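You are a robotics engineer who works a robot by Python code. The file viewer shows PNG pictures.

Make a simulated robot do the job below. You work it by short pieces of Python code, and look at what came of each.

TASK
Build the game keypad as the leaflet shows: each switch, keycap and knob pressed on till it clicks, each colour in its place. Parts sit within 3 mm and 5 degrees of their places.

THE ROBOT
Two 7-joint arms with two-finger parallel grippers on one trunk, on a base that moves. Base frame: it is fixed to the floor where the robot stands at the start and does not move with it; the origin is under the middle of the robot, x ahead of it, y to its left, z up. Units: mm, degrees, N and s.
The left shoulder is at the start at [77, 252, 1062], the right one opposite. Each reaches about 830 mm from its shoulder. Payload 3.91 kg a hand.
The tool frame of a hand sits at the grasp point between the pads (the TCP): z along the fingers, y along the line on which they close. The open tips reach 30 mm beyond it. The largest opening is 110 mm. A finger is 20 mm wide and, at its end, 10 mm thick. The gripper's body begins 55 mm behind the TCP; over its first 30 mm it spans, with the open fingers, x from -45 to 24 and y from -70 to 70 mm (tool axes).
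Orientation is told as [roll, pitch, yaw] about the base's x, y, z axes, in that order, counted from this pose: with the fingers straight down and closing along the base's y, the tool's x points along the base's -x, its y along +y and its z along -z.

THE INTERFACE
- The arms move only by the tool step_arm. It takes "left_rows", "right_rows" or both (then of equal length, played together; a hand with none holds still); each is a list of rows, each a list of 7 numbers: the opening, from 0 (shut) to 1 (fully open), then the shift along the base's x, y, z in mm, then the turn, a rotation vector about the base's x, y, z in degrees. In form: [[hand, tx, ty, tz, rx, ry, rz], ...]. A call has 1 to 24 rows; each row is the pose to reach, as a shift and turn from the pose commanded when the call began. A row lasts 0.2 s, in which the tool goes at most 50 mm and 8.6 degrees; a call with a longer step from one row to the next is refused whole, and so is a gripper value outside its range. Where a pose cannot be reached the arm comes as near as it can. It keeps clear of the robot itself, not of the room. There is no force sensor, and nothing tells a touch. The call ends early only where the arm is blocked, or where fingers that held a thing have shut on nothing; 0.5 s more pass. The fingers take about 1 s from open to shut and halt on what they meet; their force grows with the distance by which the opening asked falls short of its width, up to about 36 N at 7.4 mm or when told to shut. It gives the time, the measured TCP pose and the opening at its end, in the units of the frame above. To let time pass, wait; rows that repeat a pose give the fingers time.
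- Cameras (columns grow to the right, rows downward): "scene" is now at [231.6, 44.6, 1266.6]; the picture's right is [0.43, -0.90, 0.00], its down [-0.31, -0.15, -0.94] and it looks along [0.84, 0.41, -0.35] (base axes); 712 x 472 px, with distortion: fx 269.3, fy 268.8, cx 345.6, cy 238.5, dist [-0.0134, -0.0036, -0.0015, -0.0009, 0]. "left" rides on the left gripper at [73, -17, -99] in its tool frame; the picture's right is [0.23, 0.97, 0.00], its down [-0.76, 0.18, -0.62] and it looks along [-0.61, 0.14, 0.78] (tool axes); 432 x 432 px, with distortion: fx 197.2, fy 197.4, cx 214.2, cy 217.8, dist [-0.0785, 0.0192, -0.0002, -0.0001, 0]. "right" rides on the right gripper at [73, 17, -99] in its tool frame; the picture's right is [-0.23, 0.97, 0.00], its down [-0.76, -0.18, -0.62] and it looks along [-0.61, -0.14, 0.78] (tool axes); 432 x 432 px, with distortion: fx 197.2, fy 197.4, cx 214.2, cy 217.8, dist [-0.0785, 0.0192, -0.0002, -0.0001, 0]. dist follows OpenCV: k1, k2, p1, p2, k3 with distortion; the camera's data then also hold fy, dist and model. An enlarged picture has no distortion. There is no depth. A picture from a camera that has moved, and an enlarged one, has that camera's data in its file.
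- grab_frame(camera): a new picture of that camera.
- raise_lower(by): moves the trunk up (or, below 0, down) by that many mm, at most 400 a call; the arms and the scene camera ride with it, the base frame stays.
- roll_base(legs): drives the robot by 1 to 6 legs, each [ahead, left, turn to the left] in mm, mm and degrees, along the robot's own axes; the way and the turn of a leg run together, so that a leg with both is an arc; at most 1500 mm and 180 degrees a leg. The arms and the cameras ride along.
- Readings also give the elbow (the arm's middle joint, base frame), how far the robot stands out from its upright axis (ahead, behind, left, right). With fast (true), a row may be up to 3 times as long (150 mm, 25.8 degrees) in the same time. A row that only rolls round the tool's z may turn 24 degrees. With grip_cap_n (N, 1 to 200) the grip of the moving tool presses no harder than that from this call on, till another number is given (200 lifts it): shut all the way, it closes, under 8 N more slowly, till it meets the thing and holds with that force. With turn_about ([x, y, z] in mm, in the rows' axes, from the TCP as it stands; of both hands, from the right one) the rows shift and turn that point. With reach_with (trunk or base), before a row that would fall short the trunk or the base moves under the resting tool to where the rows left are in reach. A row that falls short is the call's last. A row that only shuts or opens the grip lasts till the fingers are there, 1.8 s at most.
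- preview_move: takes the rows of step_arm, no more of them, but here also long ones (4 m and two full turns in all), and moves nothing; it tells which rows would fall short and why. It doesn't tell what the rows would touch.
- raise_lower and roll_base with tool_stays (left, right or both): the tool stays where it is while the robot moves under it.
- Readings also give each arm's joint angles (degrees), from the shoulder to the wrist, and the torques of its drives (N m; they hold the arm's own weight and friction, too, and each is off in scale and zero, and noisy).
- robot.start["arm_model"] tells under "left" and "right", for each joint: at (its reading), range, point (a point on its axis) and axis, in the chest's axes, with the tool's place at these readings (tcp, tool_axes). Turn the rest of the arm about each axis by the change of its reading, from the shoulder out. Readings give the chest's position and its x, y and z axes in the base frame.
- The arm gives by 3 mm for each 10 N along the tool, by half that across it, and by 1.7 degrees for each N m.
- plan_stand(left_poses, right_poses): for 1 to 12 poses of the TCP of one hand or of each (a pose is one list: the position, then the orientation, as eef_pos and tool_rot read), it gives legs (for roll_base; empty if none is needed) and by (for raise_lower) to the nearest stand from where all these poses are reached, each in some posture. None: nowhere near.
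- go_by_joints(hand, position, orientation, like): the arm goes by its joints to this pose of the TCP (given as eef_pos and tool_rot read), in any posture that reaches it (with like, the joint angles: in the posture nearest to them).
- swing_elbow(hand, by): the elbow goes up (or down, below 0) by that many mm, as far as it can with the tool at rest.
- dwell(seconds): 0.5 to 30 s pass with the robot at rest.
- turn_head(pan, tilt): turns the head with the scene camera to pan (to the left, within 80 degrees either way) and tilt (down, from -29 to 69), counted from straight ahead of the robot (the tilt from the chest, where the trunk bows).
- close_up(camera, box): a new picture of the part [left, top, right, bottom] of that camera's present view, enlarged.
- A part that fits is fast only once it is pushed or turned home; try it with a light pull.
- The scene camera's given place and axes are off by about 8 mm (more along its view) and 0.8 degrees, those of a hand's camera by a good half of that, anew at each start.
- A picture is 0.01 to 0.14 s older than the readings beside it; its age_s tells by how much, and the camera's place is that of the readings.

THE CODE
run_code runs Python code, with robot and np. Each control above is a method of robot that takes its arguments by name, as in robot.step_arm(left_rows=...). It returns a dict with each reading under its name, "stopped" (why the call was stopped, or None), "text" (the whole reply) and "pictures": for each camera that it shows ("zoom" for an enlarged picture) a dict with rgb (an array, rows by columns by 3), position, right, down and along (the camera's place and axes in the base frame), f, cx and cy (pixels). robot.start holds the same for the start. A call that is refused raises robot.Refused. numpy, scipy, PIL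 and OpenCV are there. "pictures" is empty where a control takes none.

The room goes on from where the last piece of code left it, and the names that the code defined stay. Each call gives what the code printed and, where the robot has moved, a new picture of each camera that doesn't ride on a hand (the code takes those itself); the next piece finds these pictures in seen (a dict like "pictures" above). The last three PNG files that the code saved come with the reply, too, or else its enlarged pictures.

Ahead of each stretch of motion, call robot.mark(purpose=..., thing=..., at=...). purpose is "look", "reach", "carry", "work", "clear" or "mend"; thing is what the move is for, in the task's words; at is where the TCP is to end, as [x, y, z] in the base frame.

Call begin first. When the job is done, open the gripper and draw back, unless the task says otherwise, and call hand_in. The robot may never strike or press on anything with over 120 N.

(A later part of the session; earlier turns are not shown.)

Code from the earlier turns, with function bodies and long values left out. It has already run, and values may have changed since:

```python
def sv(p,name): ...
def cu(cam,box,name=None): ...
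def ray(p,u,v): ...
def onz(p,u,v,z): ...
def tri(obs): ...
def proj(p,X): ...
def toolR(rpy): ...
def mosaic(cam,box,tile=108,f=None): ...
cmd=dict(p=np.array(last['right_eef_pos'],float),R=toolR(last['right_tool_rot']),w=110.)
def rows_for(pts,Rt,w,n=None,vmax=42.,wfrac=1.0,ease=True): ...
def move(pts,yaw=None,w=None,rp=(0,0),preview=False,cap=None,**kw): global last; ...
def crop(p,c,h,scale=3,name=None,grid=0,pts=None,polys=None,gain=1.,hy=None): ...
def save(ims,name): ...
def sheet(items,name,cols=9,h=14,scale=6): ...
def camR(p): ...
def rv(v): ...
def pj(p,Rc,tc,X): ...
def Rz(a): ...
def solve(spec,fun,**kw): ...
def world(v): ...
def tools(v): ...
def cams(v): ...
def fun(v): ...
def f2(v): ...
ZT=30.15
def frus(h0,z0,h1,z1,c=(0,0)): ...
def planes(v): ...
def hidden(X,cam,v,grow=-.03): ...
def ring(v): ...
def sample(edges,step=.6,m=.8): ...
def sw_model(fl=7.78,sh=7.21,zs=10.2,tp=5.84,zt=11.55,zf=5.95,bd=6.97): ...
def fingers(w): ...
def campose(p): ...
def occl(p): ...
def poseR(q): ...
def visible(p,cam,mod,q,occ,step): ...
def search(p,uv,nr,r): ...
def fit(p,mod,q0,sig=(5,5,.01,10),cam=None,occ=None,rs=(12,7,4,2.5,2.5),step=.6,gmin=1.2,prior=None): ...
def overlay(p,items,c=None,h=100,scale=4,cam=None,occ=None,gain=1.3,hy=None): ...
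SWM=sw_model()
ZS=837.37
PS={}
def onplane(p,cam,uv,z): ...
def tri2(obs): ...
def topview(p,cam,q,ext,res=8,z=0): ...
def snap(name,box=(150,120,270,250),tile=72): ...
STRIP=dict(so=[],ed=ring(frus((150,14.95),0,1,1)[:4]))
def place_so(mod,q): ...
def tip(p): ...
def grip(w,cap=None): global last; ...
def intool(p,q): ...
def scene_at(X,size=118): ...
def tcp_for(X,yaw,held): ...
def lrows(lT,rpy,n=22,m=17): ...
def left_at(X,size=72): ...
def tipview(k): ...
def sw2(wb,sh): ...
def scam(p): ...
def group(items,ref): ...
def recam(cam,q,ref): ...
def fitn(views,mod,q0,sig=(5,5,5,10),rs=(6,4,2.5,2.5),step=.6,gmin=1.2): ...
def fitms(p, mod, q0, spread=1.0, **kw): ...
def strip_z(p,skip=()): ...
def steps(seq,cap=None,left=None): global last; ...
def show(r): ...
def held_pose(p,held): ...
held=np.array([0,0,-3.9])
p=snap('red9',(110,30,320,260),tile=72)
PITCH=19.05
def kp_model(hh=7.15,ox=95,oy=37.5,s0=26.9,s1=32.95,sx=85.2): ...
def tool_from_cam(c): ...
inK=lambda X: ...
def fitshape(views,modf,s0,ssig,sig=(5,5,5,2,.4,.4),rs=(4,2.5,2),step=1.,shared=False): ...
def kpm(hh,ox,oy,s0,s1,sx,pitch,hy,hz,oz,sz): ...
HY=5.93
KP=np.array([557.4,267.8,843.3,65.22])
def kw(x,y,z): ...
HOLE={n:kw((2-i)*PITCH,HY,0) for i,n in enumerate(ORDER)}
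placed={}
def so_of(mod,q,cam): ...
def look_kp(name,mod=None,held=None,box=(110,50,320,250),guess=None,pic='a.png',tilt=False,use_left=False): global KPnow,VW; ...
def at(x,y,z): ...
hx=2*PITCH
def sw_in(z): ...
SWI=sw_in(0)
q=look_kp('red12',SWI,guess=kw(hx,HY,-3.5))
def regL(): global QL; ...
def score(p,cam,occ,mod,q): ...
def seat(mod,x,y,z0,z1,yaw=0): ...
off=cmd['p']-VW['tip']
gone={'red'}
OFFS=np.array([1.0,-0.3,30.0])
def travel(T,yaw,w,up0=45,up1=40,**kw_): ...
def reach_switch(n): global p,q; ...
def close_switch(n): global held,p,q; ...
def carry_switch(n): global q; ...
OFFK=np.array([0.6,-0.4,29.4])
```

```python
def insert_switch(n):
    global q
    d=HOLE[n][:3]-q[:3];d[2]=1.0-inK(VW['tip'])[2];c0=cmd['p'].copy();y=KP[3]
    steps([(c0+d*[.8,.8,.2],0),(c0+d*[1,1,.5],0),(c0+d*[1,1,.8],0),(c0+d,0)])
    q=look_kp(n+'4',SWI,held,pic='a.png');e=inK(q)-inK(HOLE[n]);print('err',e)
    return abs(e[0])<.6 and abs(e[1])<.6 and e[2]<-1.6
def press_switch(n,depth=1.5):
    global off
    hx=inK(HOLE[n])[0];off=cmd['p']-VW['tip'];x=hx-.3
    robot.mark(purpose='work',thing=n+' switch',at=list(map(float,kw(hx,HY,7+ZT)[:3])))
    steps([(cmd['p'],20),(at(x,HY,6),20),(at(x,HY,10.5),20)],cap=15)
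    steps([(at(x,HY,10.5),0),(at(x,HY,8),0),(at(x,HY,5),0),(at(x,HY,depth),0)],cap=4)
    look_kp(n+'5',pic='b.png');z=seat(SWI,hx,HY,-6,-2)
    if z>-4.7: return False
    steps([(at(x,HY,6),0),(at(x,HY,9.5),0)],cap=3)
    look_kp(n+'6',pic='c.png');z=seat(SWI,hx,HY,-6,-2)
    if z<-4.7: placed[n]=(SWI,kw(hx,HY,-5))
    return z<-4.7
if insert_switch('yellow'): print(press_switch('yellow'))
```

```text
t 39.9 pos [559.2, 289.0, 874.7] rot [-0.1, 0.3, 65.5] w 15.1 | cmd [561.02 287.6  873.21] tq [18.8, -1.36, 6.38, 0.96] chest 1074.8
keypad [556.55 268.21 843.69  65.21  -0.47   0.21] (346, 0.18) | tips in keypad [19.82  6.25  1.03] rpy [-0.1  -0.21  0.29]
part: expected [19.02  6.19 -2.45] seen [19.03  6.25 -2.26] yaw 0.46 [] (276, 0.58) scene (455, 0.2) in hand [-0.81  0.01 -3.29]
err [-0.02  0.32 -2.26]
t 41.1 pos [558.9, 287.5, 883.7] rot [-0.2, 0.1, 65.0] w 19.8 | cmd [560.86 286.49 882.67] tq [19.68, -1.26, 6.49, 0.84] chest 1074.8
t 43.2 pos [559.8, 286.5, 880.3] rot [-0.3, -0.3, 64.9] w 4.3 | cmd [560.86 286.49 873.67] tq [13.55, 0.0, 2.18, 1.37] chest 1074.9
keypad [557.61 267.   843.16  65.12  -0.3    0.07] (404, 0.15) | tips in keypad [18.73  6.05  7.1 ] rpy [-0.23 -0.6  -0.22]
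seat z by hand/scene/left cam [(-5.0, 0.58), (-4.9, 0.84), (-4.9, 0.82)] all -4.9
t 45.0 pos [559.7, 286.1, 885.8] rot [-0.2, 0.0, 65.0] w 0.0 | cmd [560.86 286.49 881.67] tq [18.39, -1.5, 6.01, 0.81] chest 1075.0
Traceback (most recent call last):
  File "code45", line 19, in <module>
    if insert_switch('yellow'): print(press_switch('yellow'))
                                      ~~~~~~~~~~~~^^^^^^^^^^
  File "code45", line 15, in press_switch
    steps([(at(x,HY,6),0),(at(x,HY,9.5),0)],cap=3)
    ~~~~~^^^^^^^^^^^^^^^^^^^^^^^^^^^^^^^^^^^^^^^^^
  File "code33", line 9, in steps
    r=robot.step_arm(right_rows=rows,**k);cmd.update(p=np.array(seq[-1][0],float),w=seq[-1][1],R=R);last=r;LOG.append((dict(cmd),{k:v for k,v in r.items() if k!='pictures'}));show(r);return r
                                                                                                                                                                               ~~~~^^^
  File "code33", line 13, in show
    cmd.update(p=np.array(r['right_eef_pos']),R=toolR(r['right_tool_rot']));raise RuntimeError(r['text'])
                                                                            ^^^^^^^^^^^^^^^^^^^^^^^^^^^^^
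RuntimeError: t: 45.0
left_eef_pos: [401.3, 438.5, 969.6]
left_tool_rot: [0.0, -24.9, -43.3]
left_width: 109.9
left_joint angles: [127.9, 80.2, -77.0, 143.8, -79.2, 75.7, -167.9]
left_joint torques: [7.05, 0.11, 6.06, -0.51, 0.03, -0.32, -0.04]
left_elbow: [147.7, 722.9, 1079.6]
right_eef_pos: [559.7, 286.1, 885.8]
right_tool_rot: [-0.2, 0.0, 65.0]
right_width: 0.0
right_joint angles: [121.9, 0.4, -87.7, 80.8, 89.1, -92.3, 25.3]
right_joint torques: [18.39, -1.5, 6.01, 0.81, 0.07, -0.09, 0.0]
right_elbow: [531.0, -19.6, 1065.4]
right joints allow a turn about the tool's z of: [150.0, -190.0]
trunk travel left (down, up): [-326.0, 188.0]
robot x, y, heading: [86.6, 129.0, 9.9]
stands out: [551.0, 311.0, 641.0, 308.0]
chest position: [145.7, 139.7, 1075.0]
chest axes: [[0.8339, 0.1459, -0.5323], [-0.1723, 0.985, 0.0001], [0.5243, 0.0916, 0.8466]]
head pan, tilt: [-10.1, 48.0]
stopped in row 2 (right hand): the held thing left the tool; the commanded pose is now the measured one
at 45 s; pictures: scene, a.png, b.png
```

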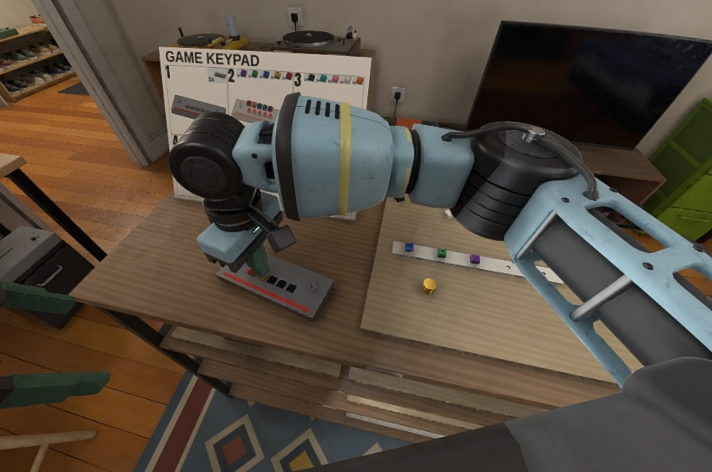

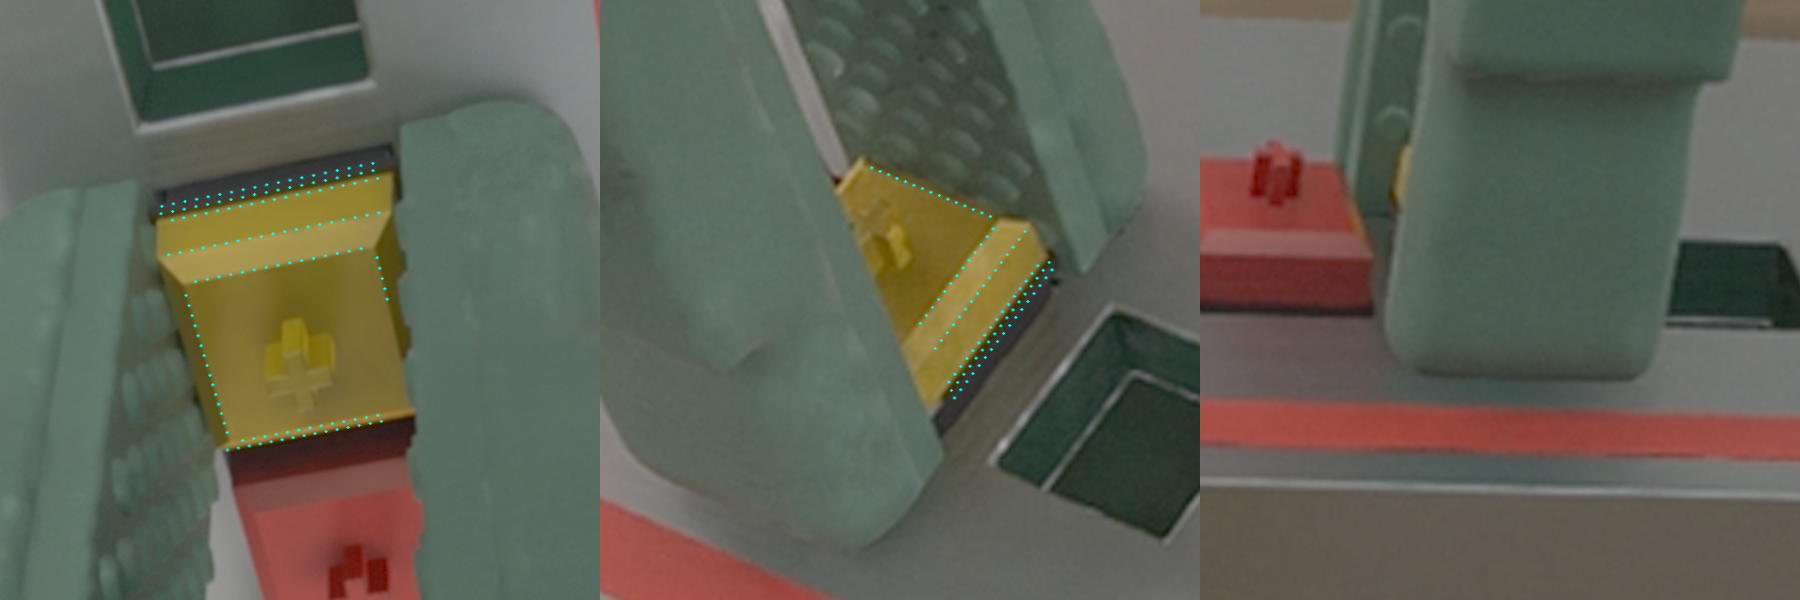

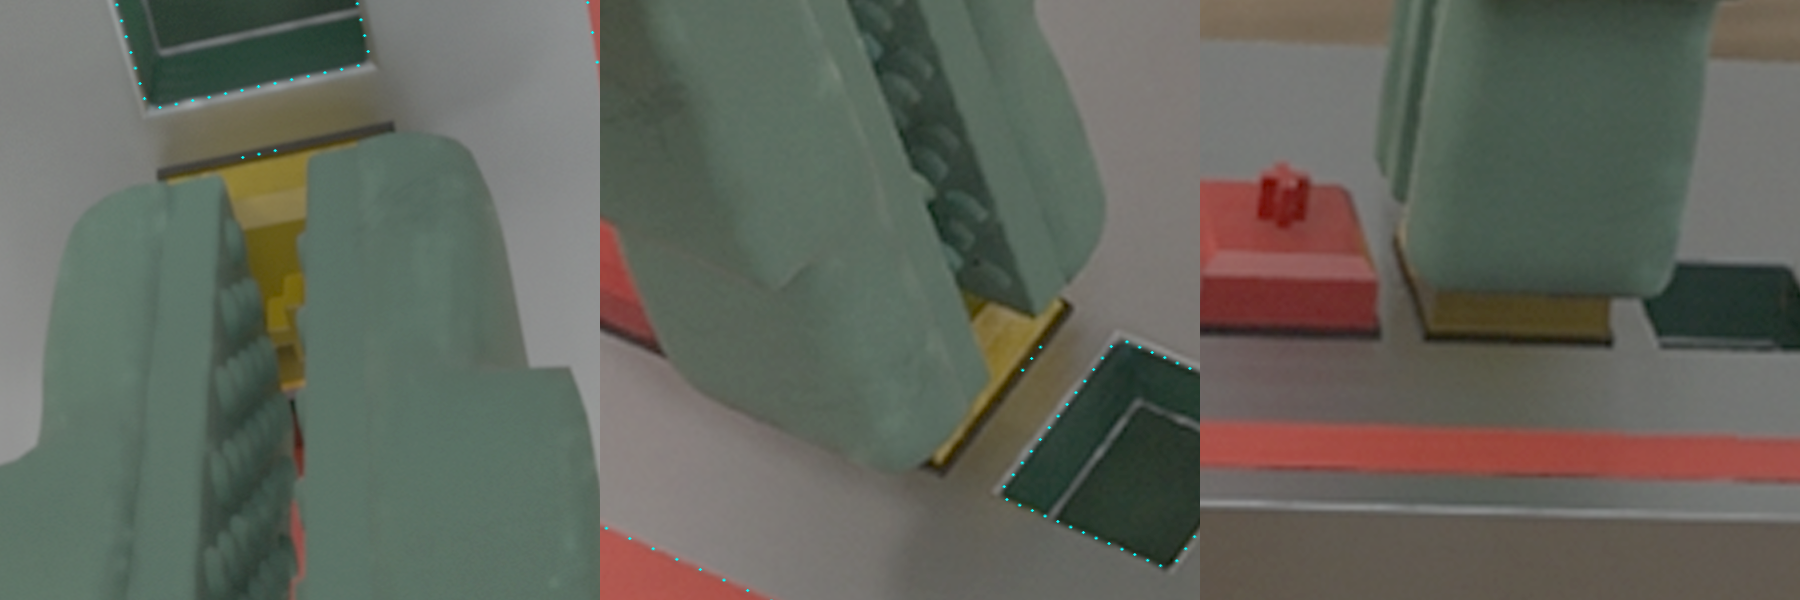

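```python
look_kp('yellow6',pic='c.png');z=seat(SWI,PITCH,HY,-6,-2)
if z<-4.7: placed['yellow']=(SWI,kw(PITCH,HY,-5))
print(cmd['p']-VW['tip'])
```

```text
keypad [557.61 267.45 844.62  65.26  -0.31   0.11] (448, 0.15) | tips in keypad [17.75  5.79 11.14] rpy [-0.17 -0.33 -0.26]
seat z by hand/scene/left cam [(-5.0, 0.5), (-2.9, 0.86), (-4.9, 0.82)] all -4.9
[ 0.12 -0.24 31.36]
at 45 s; pictures: c.png
```

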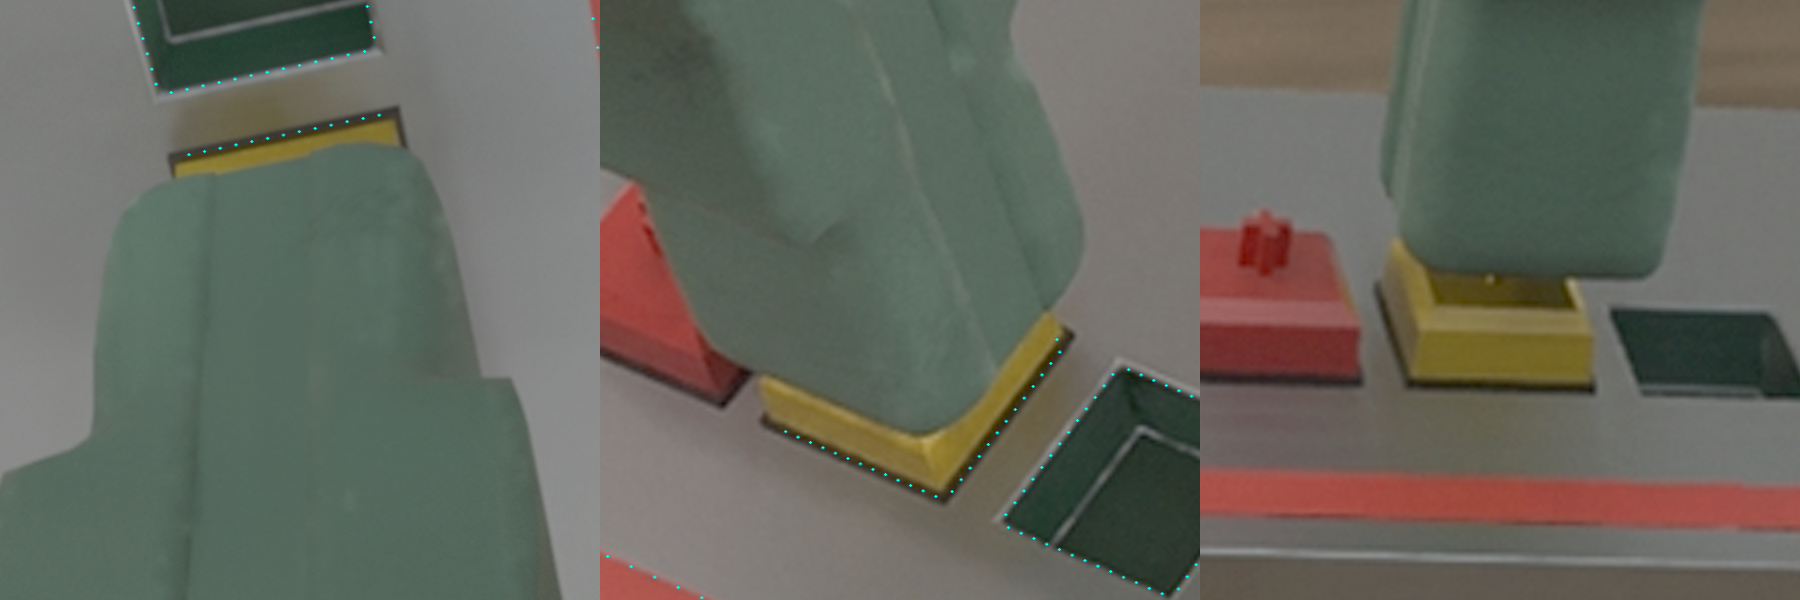

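```python
cmd['p']=VW['tip']+[0,0,ZT];OFFS=np.array([0,0,ZT-.4]);OFFK=np.array([0,0,ZT])
reach_switch('blue')
h=intool(p,q)
if abs(h[0])<3 and abs(h[1])<3 and -7<h[2]<-1.5 and fit.info[1]<.9:
    if close_switch('blue'): carry_switch('blue')
```

```text
t 48.6 pos [622.9, 24.7, 869.4] rot [0.1, 0.1, 86.5] w 27.1 | cmd [623.56  25.06 871.32] tq [17.48, -0.43, 6.58, 1.25] chest 1074.8
strip [594.49 -90.94 837.46  76.56] (108, 0.11)
[623.18  24.99 837.46  86.31] (336, 0.54) [ 0.37 -0.32 -1.79 -0.1  -0.1  -0.19]
t 49.9 pos [622.9, 25.8, 871.8] rot [0.1, 0.1, 86.5] w 14.4 | cmd [623.91  25.41 873.23] tq [17.81, -0.21, 6.69, 1.09] chest 1074.8
strip [593.86 -90.47 837.46  76.54] (86, 0.14)
[623.    25.65 837.46  86.09] (173, 0.41) [-0.09 -0.17 -4.19 -0.1  -0.1  -0.41]
t 52.7 pos [551.5, 270.8, 880.0] rot [-0.1, 0.1, 65.4] w 14.4 | cmd [551.9  270.43 881.14] tq [19.34, -1.35, 6.83, 0.88] chest 1074.6
keypad [557.38 268.52 843.33  65.24  -0.22   0.04] (301, 0.14) | tips in keypad [-0.48  6.24  6.53] rpy [-0.05 -0.12  0.16]
part: expected [-0.55  6.07  2.34] seen [-0.83  6.18  2.85] yaw -0.44 [] (285, 0.52) scene (380, 0.19) in hand [-0.36 -0.05 -3.68]
target [0.   5.93 0.  ]
at 53 s; pictures: scene, a.png, b.png
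```

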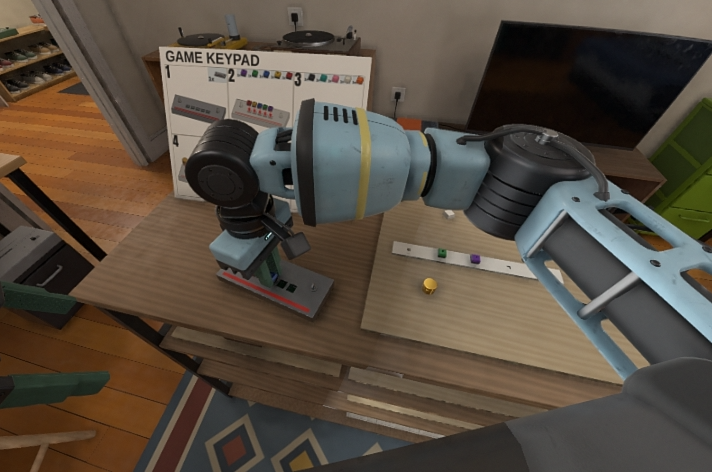

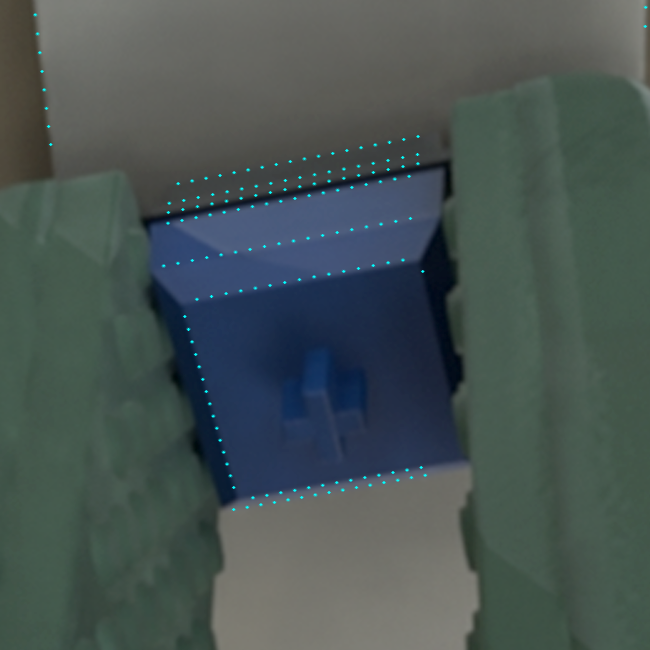

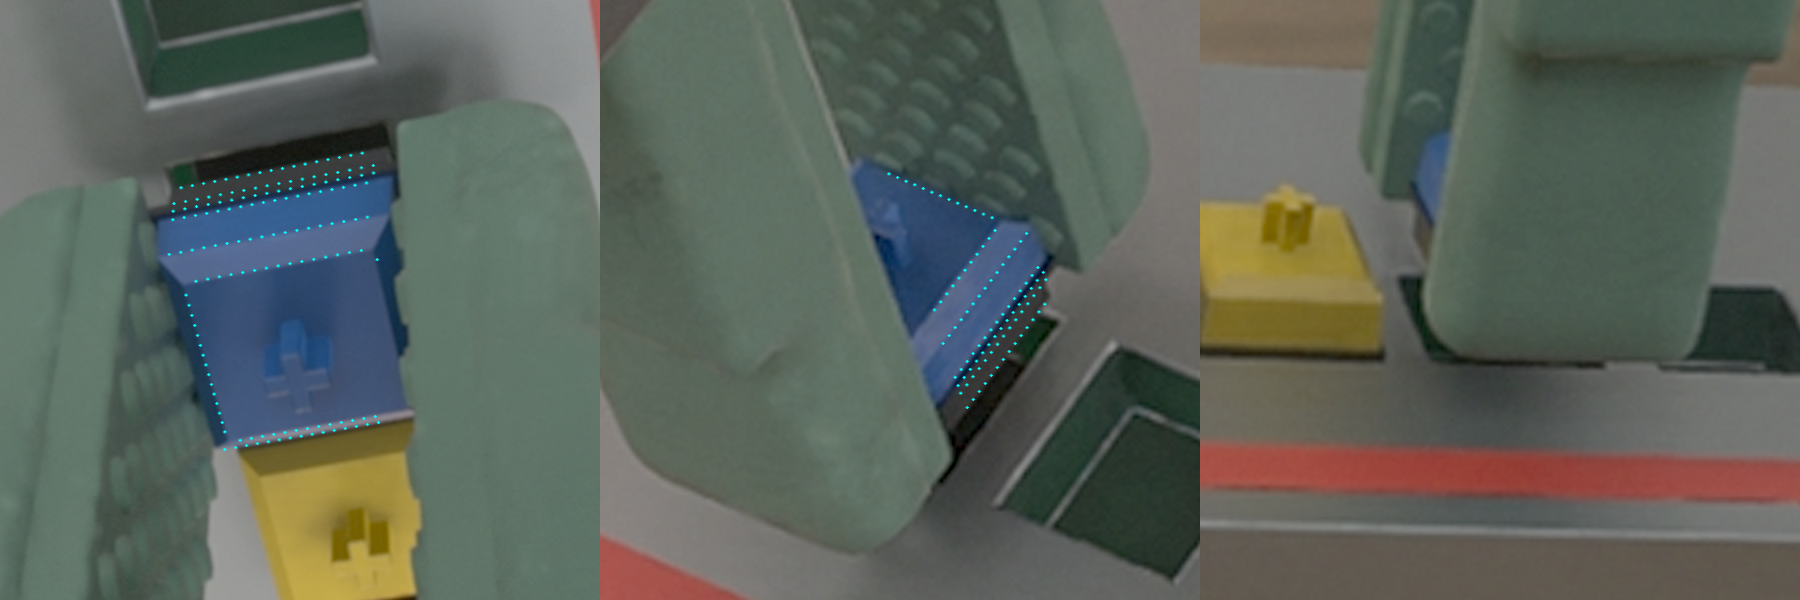

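```python
def press_switch(n,depth=1.5):
    global off
    hx=inK(HOLE[n])[0];off=cmd['p']-VW['tip'];x=hx-.3
    robot.mark(purpose='work',thing=n+' switch',at=list(map(float,kw(hx,HY,7+ZT)[:3])))
    steps([(cmd['p'],20),(at(x,HY,6),20),(at(x,HY,10.5),20)],cap=15)
    look_kp(n+'4b',pic=None);off=cmd['p']-VW['tip']
    steps([(cmd['p'],0),(at(x,HY,8),0),(at(x,HY,5),0),(at(x,HY,depth),0)],cap=4)
    look_kp(n+'5',pic='b.png');z=seat(SWI,hx,HY,-6,-3.5)
    if z>-4.7: return False
    steps([(at(x,HY,6),0),(at(x,HY,8.5),0)],cap=3)
    look_kp(n+'6',pic='c.png');z=seat(SWI,hx,HY,-6,-3.5)
    if z<-4.7: placed[n]=(SWI,kw(hx,HY,-5))
    print('off',off,cmd['p']-VW['tip'])
    return z<-4.7
if insert_switch('blue'): print(press_switch('blue'))
```

```text
t 53.9 pos [552.1, 270.8, 874.7] rot [-0.1, 0.2, 65.4] w 14.4 | cmd [552.48 271.08 875.61] tq [18.57, -0.46, 6.6, 1.01] chest 1074.6
keypad [557.36 267.57 843.46  65.19  -0.33   0.06] (296, 0.16) | tips in keypad [0.62 6.08 1.1 ] rpy [-0.02 -0.13  0.21]
part: expected [ 0.54  5.91 -3.09] seen [ 0.25  6.03 -2.56] yaw -0.31 [] (248, 0.35) scene (374, 0.2) in hand [-0.37 -0.04 -3.66]
err [ 0.25  0.1  -2.56]
t 55.3 pos [551.9, 269.8, 882.9] rot [-0.1, 0.2, 65.4] w 19.1 | cmd [552.23 270.19 885.01] tq [19.32, -0.63, 6.47, 1.06] chest 1074.6
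keypad [557.17 266.53 842.28  65.19  -0.41  -0.01] (333, 0.18) | tips in keypad [ 0.58  6.07 10.49] rpy [ 0.08 -0.17  0.21]
t 57.4 pos [551.3, 269.0, 880.7] rot [-0.2, -0.2, 65.5] w 3.4 | cmd [551.99 269.33 876.02] tq [14.22, 0.02, 2.28, 0.92] chest 1074.7
keypad [556.98 266.66 843.56  65.29  -0.41   0.09] (354, 0.13) | tips in keypad [-0.19  6.02  7.  ] rpy [-0.12 -0.62  0.21]
seat z by hand/scene/left cam [(-5.0, 0.82), (-4.9, 0.82), (-4.1, 0.25)] all -5.0
t 58.0 pos [551.4, 269.0, 880.8] rot [0.0, -0.1, 65.4] w 3.6 | cmd [551.99 269.33 883.02] tq [19.71, 0.63, 7.2, 1.17] chest 1073.5
keypad [556.93 266.67 843.57  65.22  -0.3    0.09] (354, 0.14) | tips in keypad [-0.19  5.99  7.08] rpy [ 0.05 -0.4   0.18]
seat z by hand/scene/left cam [(-5.0, 0.84), (-4.8, 0.79), (-4.8, 0.8)] all -4.9
off [ 0.1  -0.68 31.22] [ 0.11 -0.81 32.64]
True
at 58 s; pictures: scene, a.png, b.png, c.png
```

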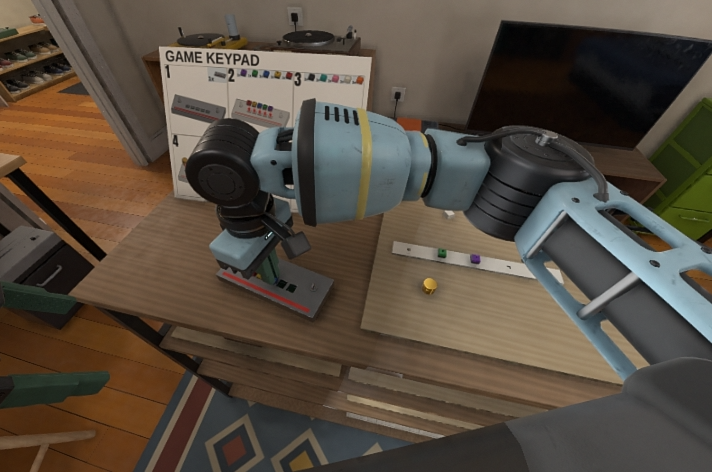

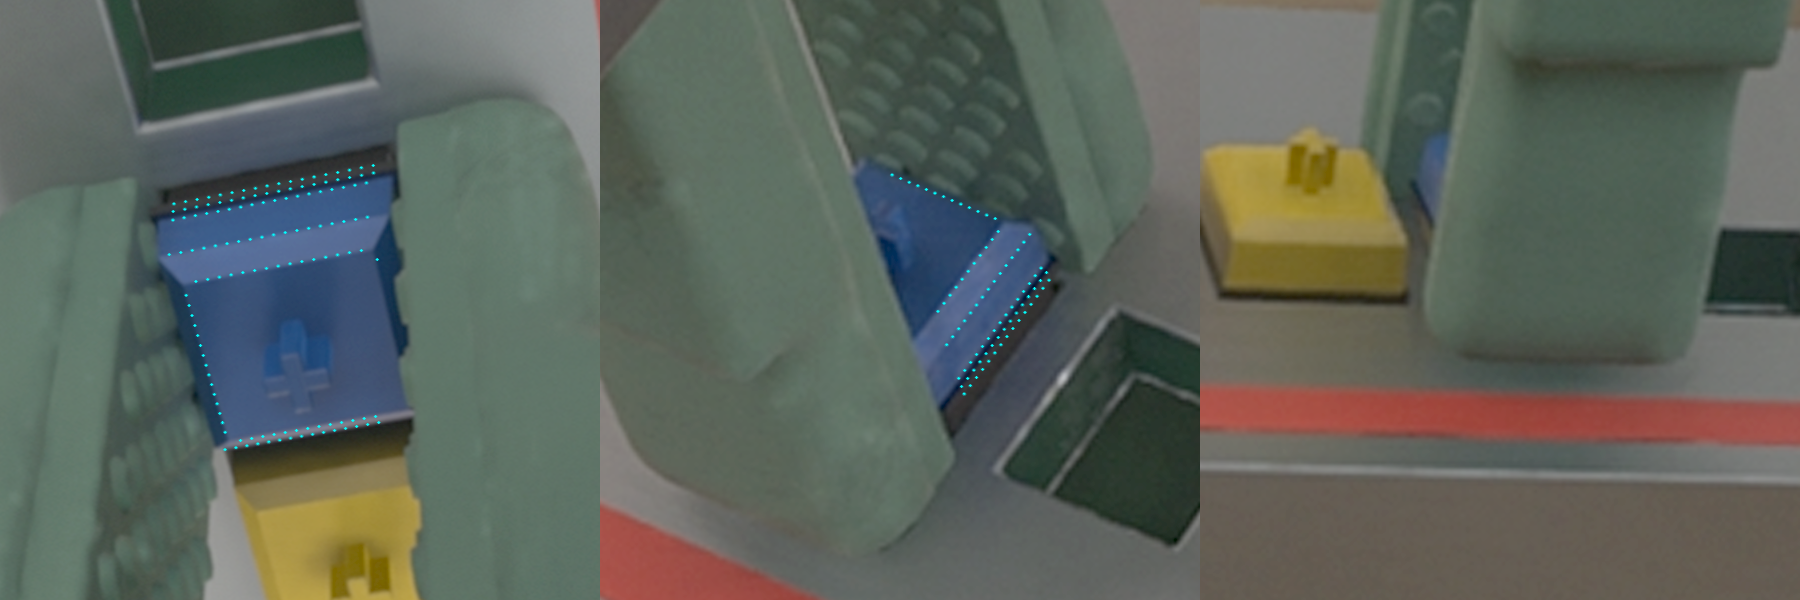

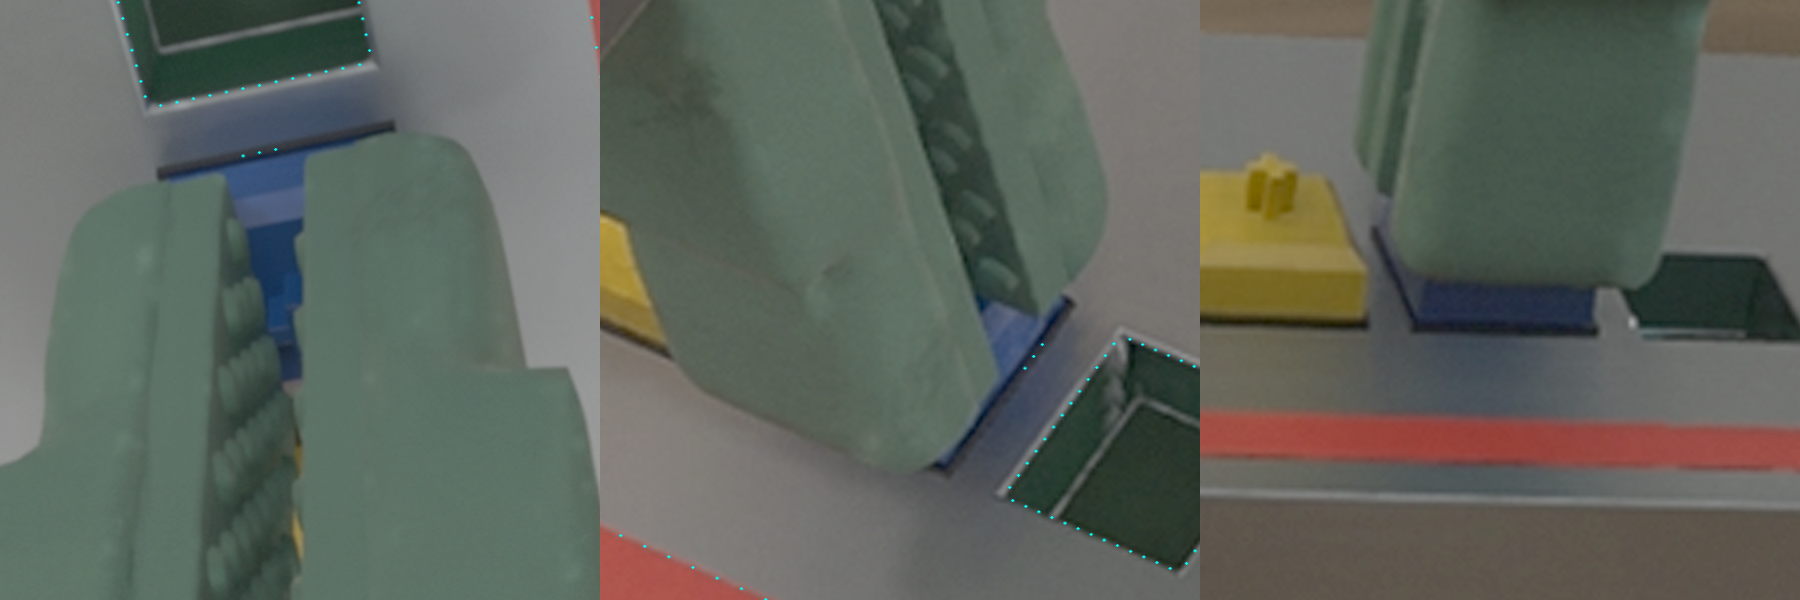

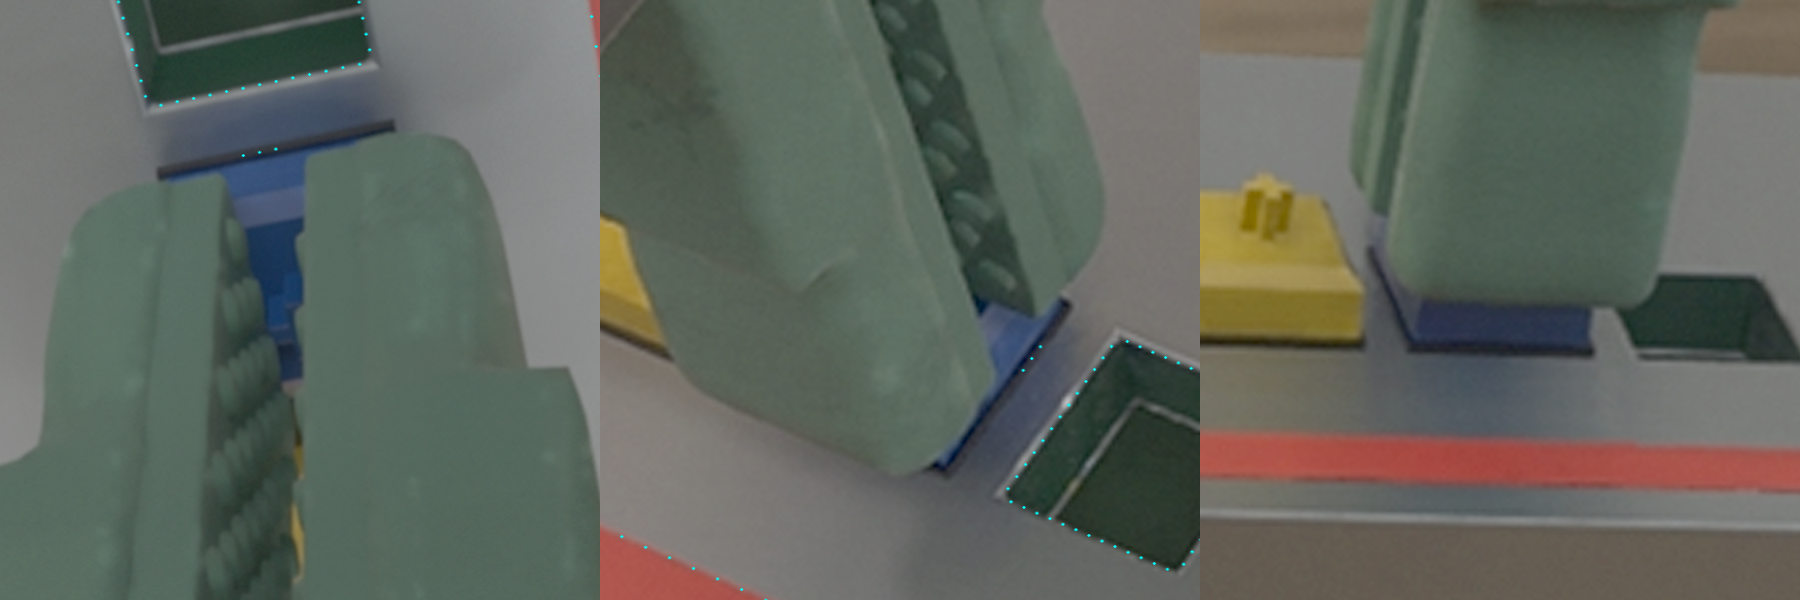

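```python
OFFS=np.array([0.3,0,31.3]);OFFK=np.array([0.2,-0.2,31.2])
def fetch_switch(n):
    reach_switch(n);h=intool(p,q)
    if abs(h[0])<3 and abs(h[1])<3 and -7<h[2]<-1.5 and fit.info[1]<.9:
        if close_switch(n): carry_switch(n)
fetch_switch('green')
```

```text
t 61.2 pos [609.5, -32.9, 870.8] rot [0.0, -0.1, 76.5] w 26.6 | cmd [609.2  -32.26 872.87] tq [15.71, 0.52, 6.57, 1.22] chest 1075.9
strip [595.08 -90.61 836.9   76.6 ] (130, 0.08)
[609.14 -31.89 836.9   76.53] (333, 0.56) [ 0.84  0.58 -3.75  0.    0.1   0.03]
t 62.3 pos [608.4, -31.8, 872.2] rot [0.0, -0.1, 76.5] w 14.8 | cmd [608.83 -31.31 872.82] tq [16.0, 0.13, 6.5, 1.26] chest 1075.9
strip [594.93 -90.58 838.37  76.65] (103, 0.08)
[608.39 -31.65 838.37  76.57] (170, 0.46) [ 0.08  0.04 -3.68  0.    0.1   0.07]
t 65.3 pos [543.8, 250.9, 880.6] rot [0.0, 0.0, 65.1] w 14.8 | cmd [544.23 252.69 881.68] tq [18.36, -0.47, 6.65, 1.3] chest 1075.4
keypad [556.55 266.34 842.92  65.23  -0.45  -0.23] (273, 0.24) | tips in keypad [-19.41   5.05   7.46] rpy [ 0.4  -0.31 -0.13]
part: expected [-19.3    5.12   3.78] seen [-19.1    5.     3.43] yaw -0.25 [] (281, 0.38) scene (291, 0.19) in hand [ 0.28 -0.08 -4.03]
target [-19.05   5.93   0.  ]
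at 65 s; pictures: scene, a.png, b.png
```

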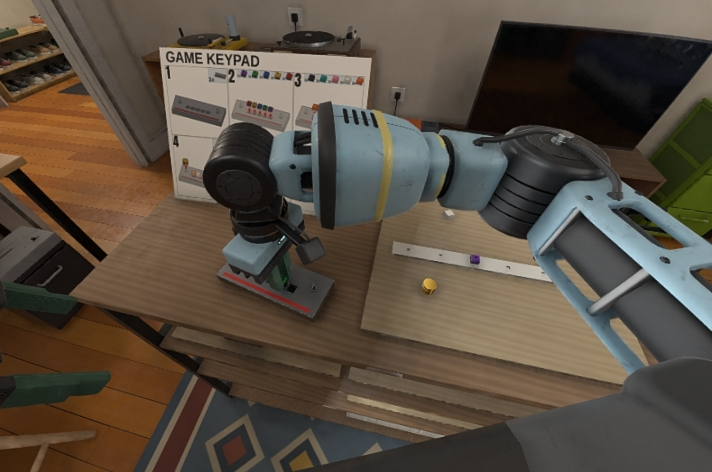

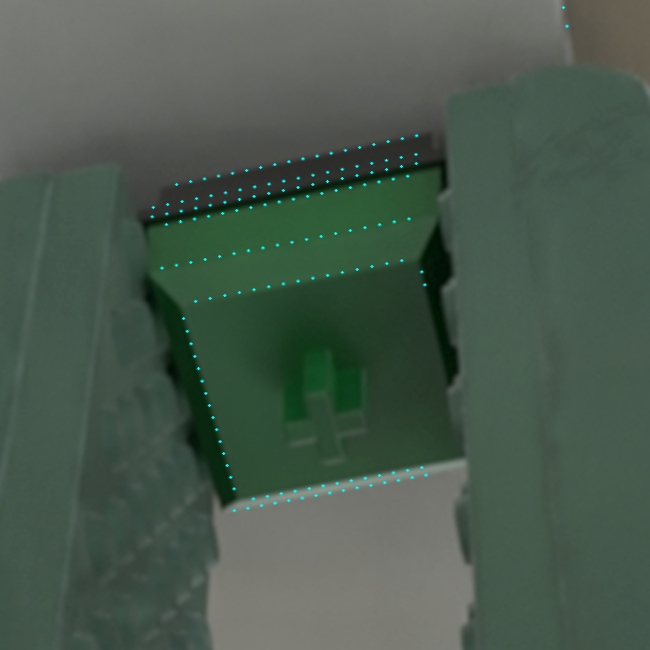

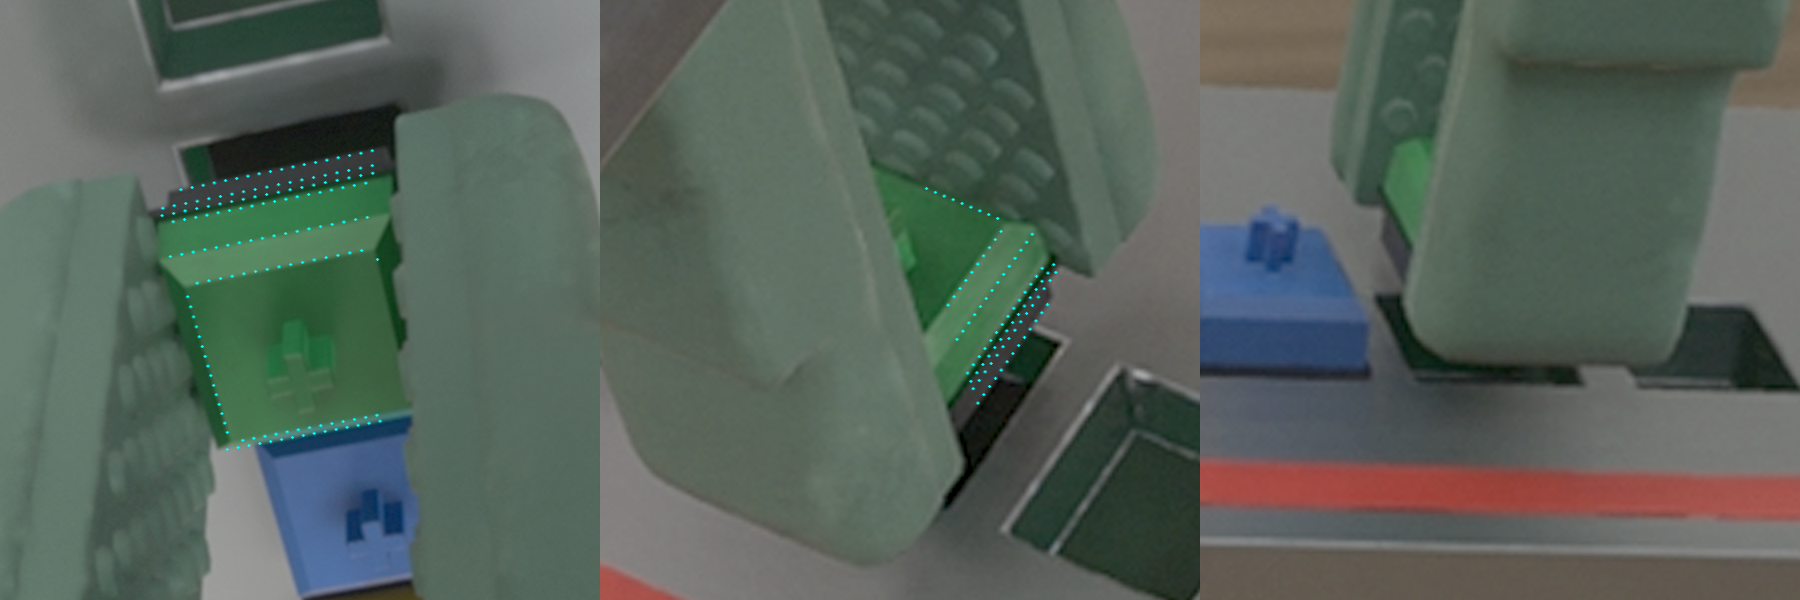

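```python
look_kp.__defaults__=(None,None,(90,30,320,250),None,'a.png',False,False)
if insert_switch('green'): print(press_switch('green'))
```

```text
t 66.4 pos [543.7, 252.6, 873.6] rot [-0.1, 0.0, 65.2] w 14.8 | cmd [543.41 253.13 875.22] tq [17.93, -0.43, 6.49, 1.46] chest 1075.4
keypad [557.47 267.54 842.51  65.31  -0.55  -0.35] (268, 0.25) | tips in keypad [-19.33   6.21   0.88] rpy [ 0.45 -0.35 -0.12]
part: expected [-19.22   6.28  -2.8 ] seen [-18.89   6.1   -3.38] yaw -0.22 [] (241, 0.36) scene (280, 0.19) in hand [ 0.41 -0.15 -4.26]
err [ 0.16  0.17 -3.38]
t 67.5 pos [543.2, 253.5, 883.2] rot [-0.1, -0.1, 65.2] w 20.0 | cmd [543.66 253.   884.84] tq [18.77, -1.25, 6.68, 0.86] chest 1075.4
keypad [556.97 268.34 842.91  65.32  -0.56  -0.4 ] (285, 0.25) | tips in keypad [-19.24   6.16  10.09] rpy [ 0.5  -0.44 -0.12]
t 69.7 pos [543.0, 251.2, 881.3] rot [-0.3, -0.3, 65.2] w 3.3 | cmd [543.82 252.8  876.25] tq [13.18, -1.33, 2.51, 0.92] chest 1076.0
keypad [556.76 266.17 843.85  65.32  -0.42  -0.28] (323, 0.17) | tips in keypad [-19.23   6.04   7.26] rpy [ 0.13 -0.56 -0.12]
seat z by hand/scene/left cam [(-5.2, 0.91), (-4.9, 0.71), (-5.6, 0.25)] all -5.2
t 70.2 pos [543.2, 251.3, 881.3] rot [0.0, 0.0, 65.1] w 3.0 | cmd [543.82 252.8  883.25] tq [18.53, -0.96, 6.93, 1.03] chest 1074.9
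keypad [556.7  266.15 843.77  65.2   -0.44  -0.2 ] (323, 0.17) | tips in keypad [-19.19   5.98   7.31] rpy [ 0.36 -0.31 -0.1 ]
seat z by hand/scene/left cam [(-5.2, 0.92), (-5.1, 0.76), (-5.5, 0.28)] all -5.2
off [-0.08  0.09 31.45] [-0.1  -0.08 32.64]
True
at 70 s; pictures: scene, a.png, b.png, c.png
```

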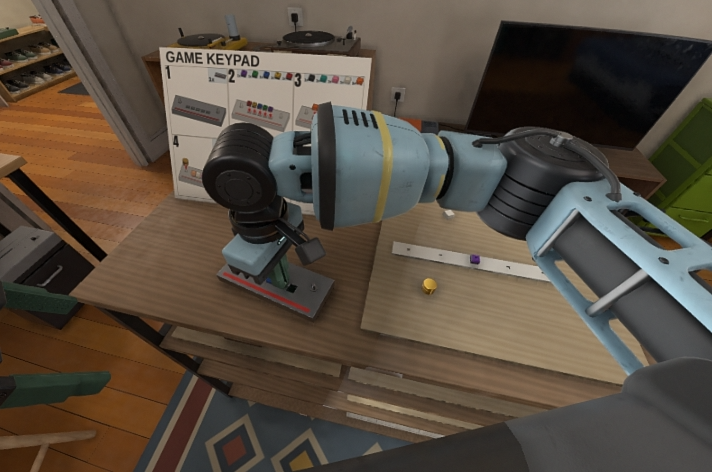

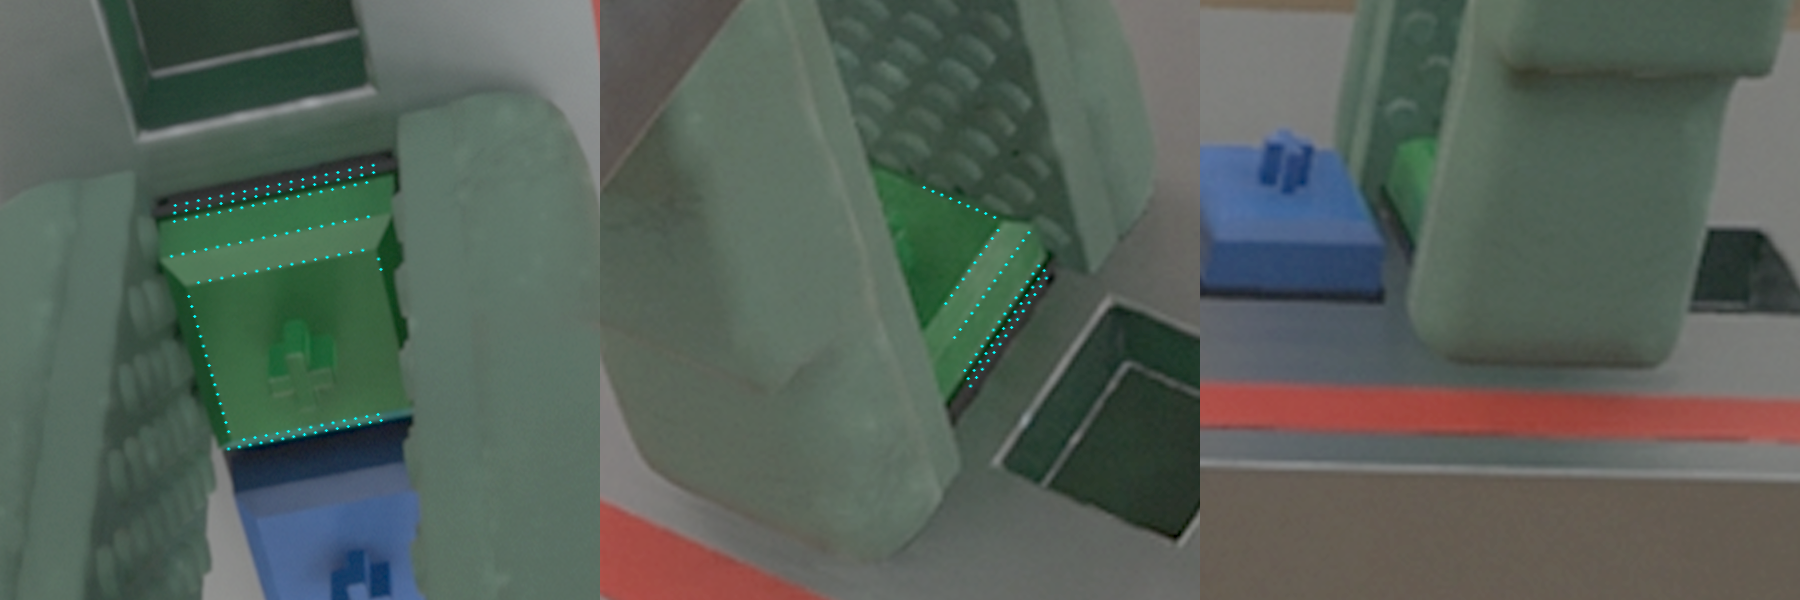

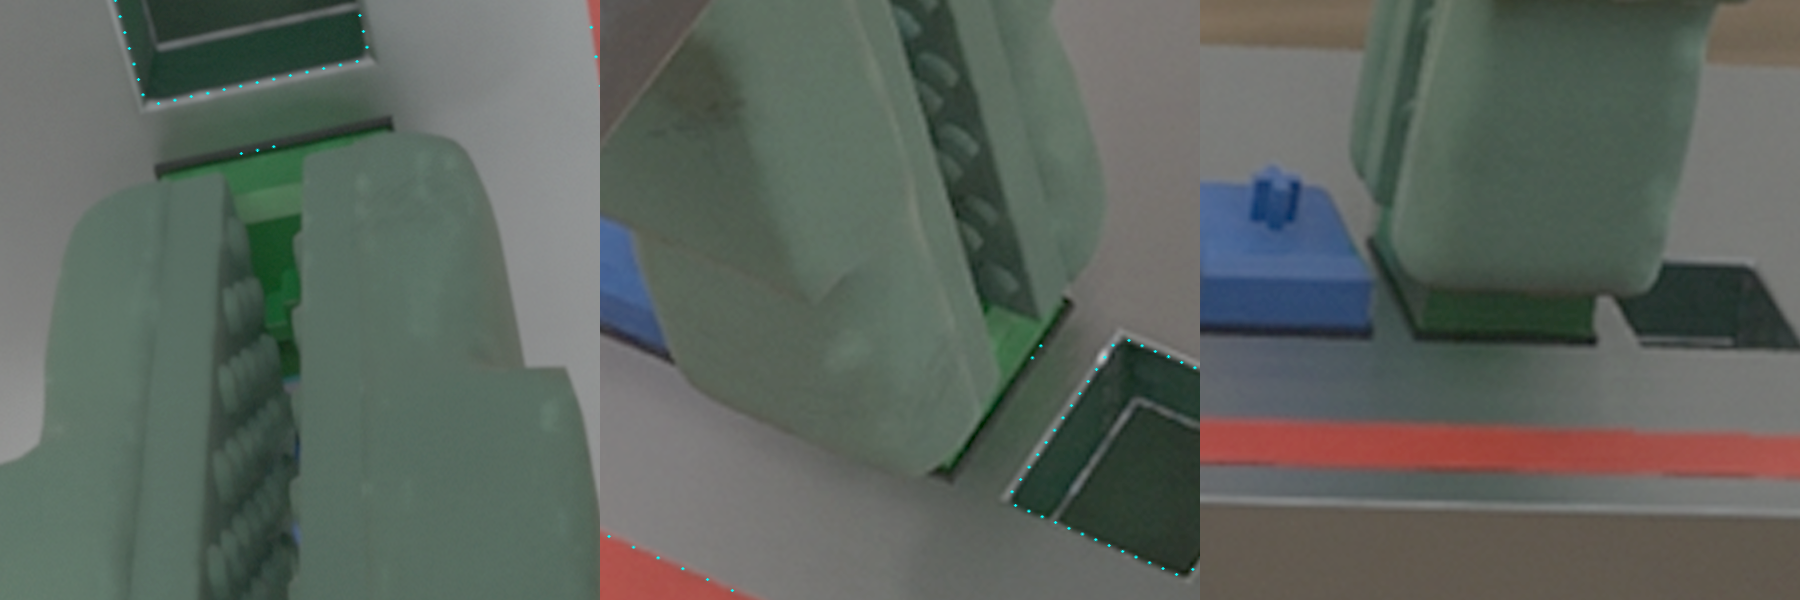

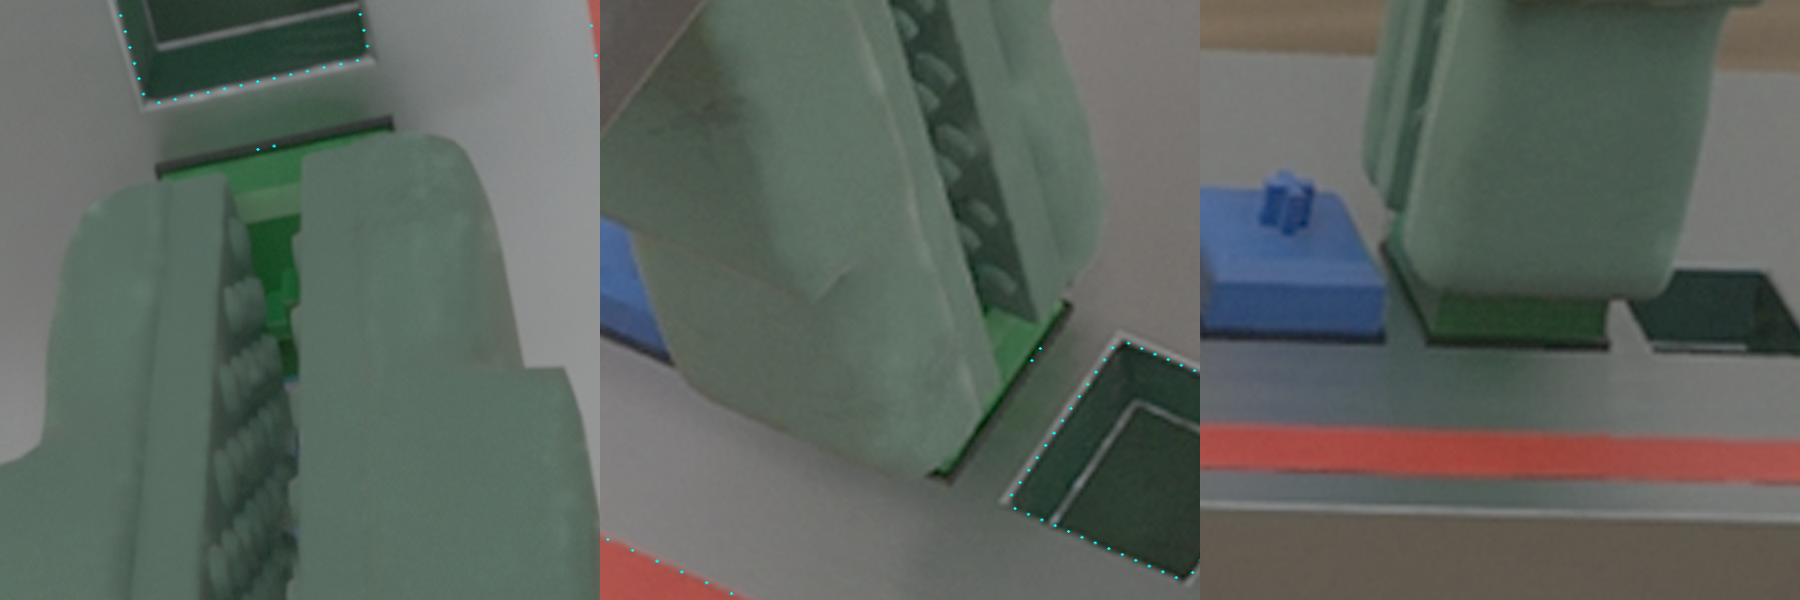

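```python
OFFS=np.array([0,0,31.3]);OFFK=np.array([0,0,31.2])
fetch_switch('purple')
```

```text
t 73.7 pos [595.5, -90.4, 870.8] rot [0.0, -0.3, 76.4] w 27.3 | cmd [595.26 -89.99 872.87] tq [14.17, 0.68, 6.34, 1.49] chest 1075.1
strip [595.18 -90.63 838.38  76.57] (127, 0.06)
[595.6  -89.64 838.38  76.63] (336, 0.62) [ 0.59  0.09 -2.27  0.    0.3   0.23]
t 74.9 pos [595.2, -89.7, 871.5] rot [-0.1, -0.2, 76.4] w 15.1 | cmd [595.31 -89.39 874.3 ] tq [14.26, 0.79, 6.56, 1.36] chest 1075.1
strip [594.94 -90.58 837.88  76.61] (107, 0.08)
[595.41 -88.96 837.88  76.36] (176, 0.4) [ 0.65  0.03 -3.48  0.1   0.2  -0.04]
t 78.3 pos [534.6, 234.3, 879.7] rot [0.0, 0.0, 65.3] w 15.1 | cmd [535.8  235.09 881.48] tq [18.34, -0.23, 6.69, 1.38] chest 1073.0
keypad [556.6  266.97 843.41  65.32  -0.42  -0.12] (179, 0.15) | tips in keypad [-38.91   6.31   5.95] rpy [ 0.28 -0.33 -0.02]
part: expected [-38.24   6.36   2.48] seen [-38.07   6.25   2.21] yaw -0.16 [] (266, 0.47) scene (185, 0.15) in hand [ 0.81 -0.08 -3.74]
target [-38.1    5.93   0.  ]
at 78 s; pictures: scene, a.png, b.png
```

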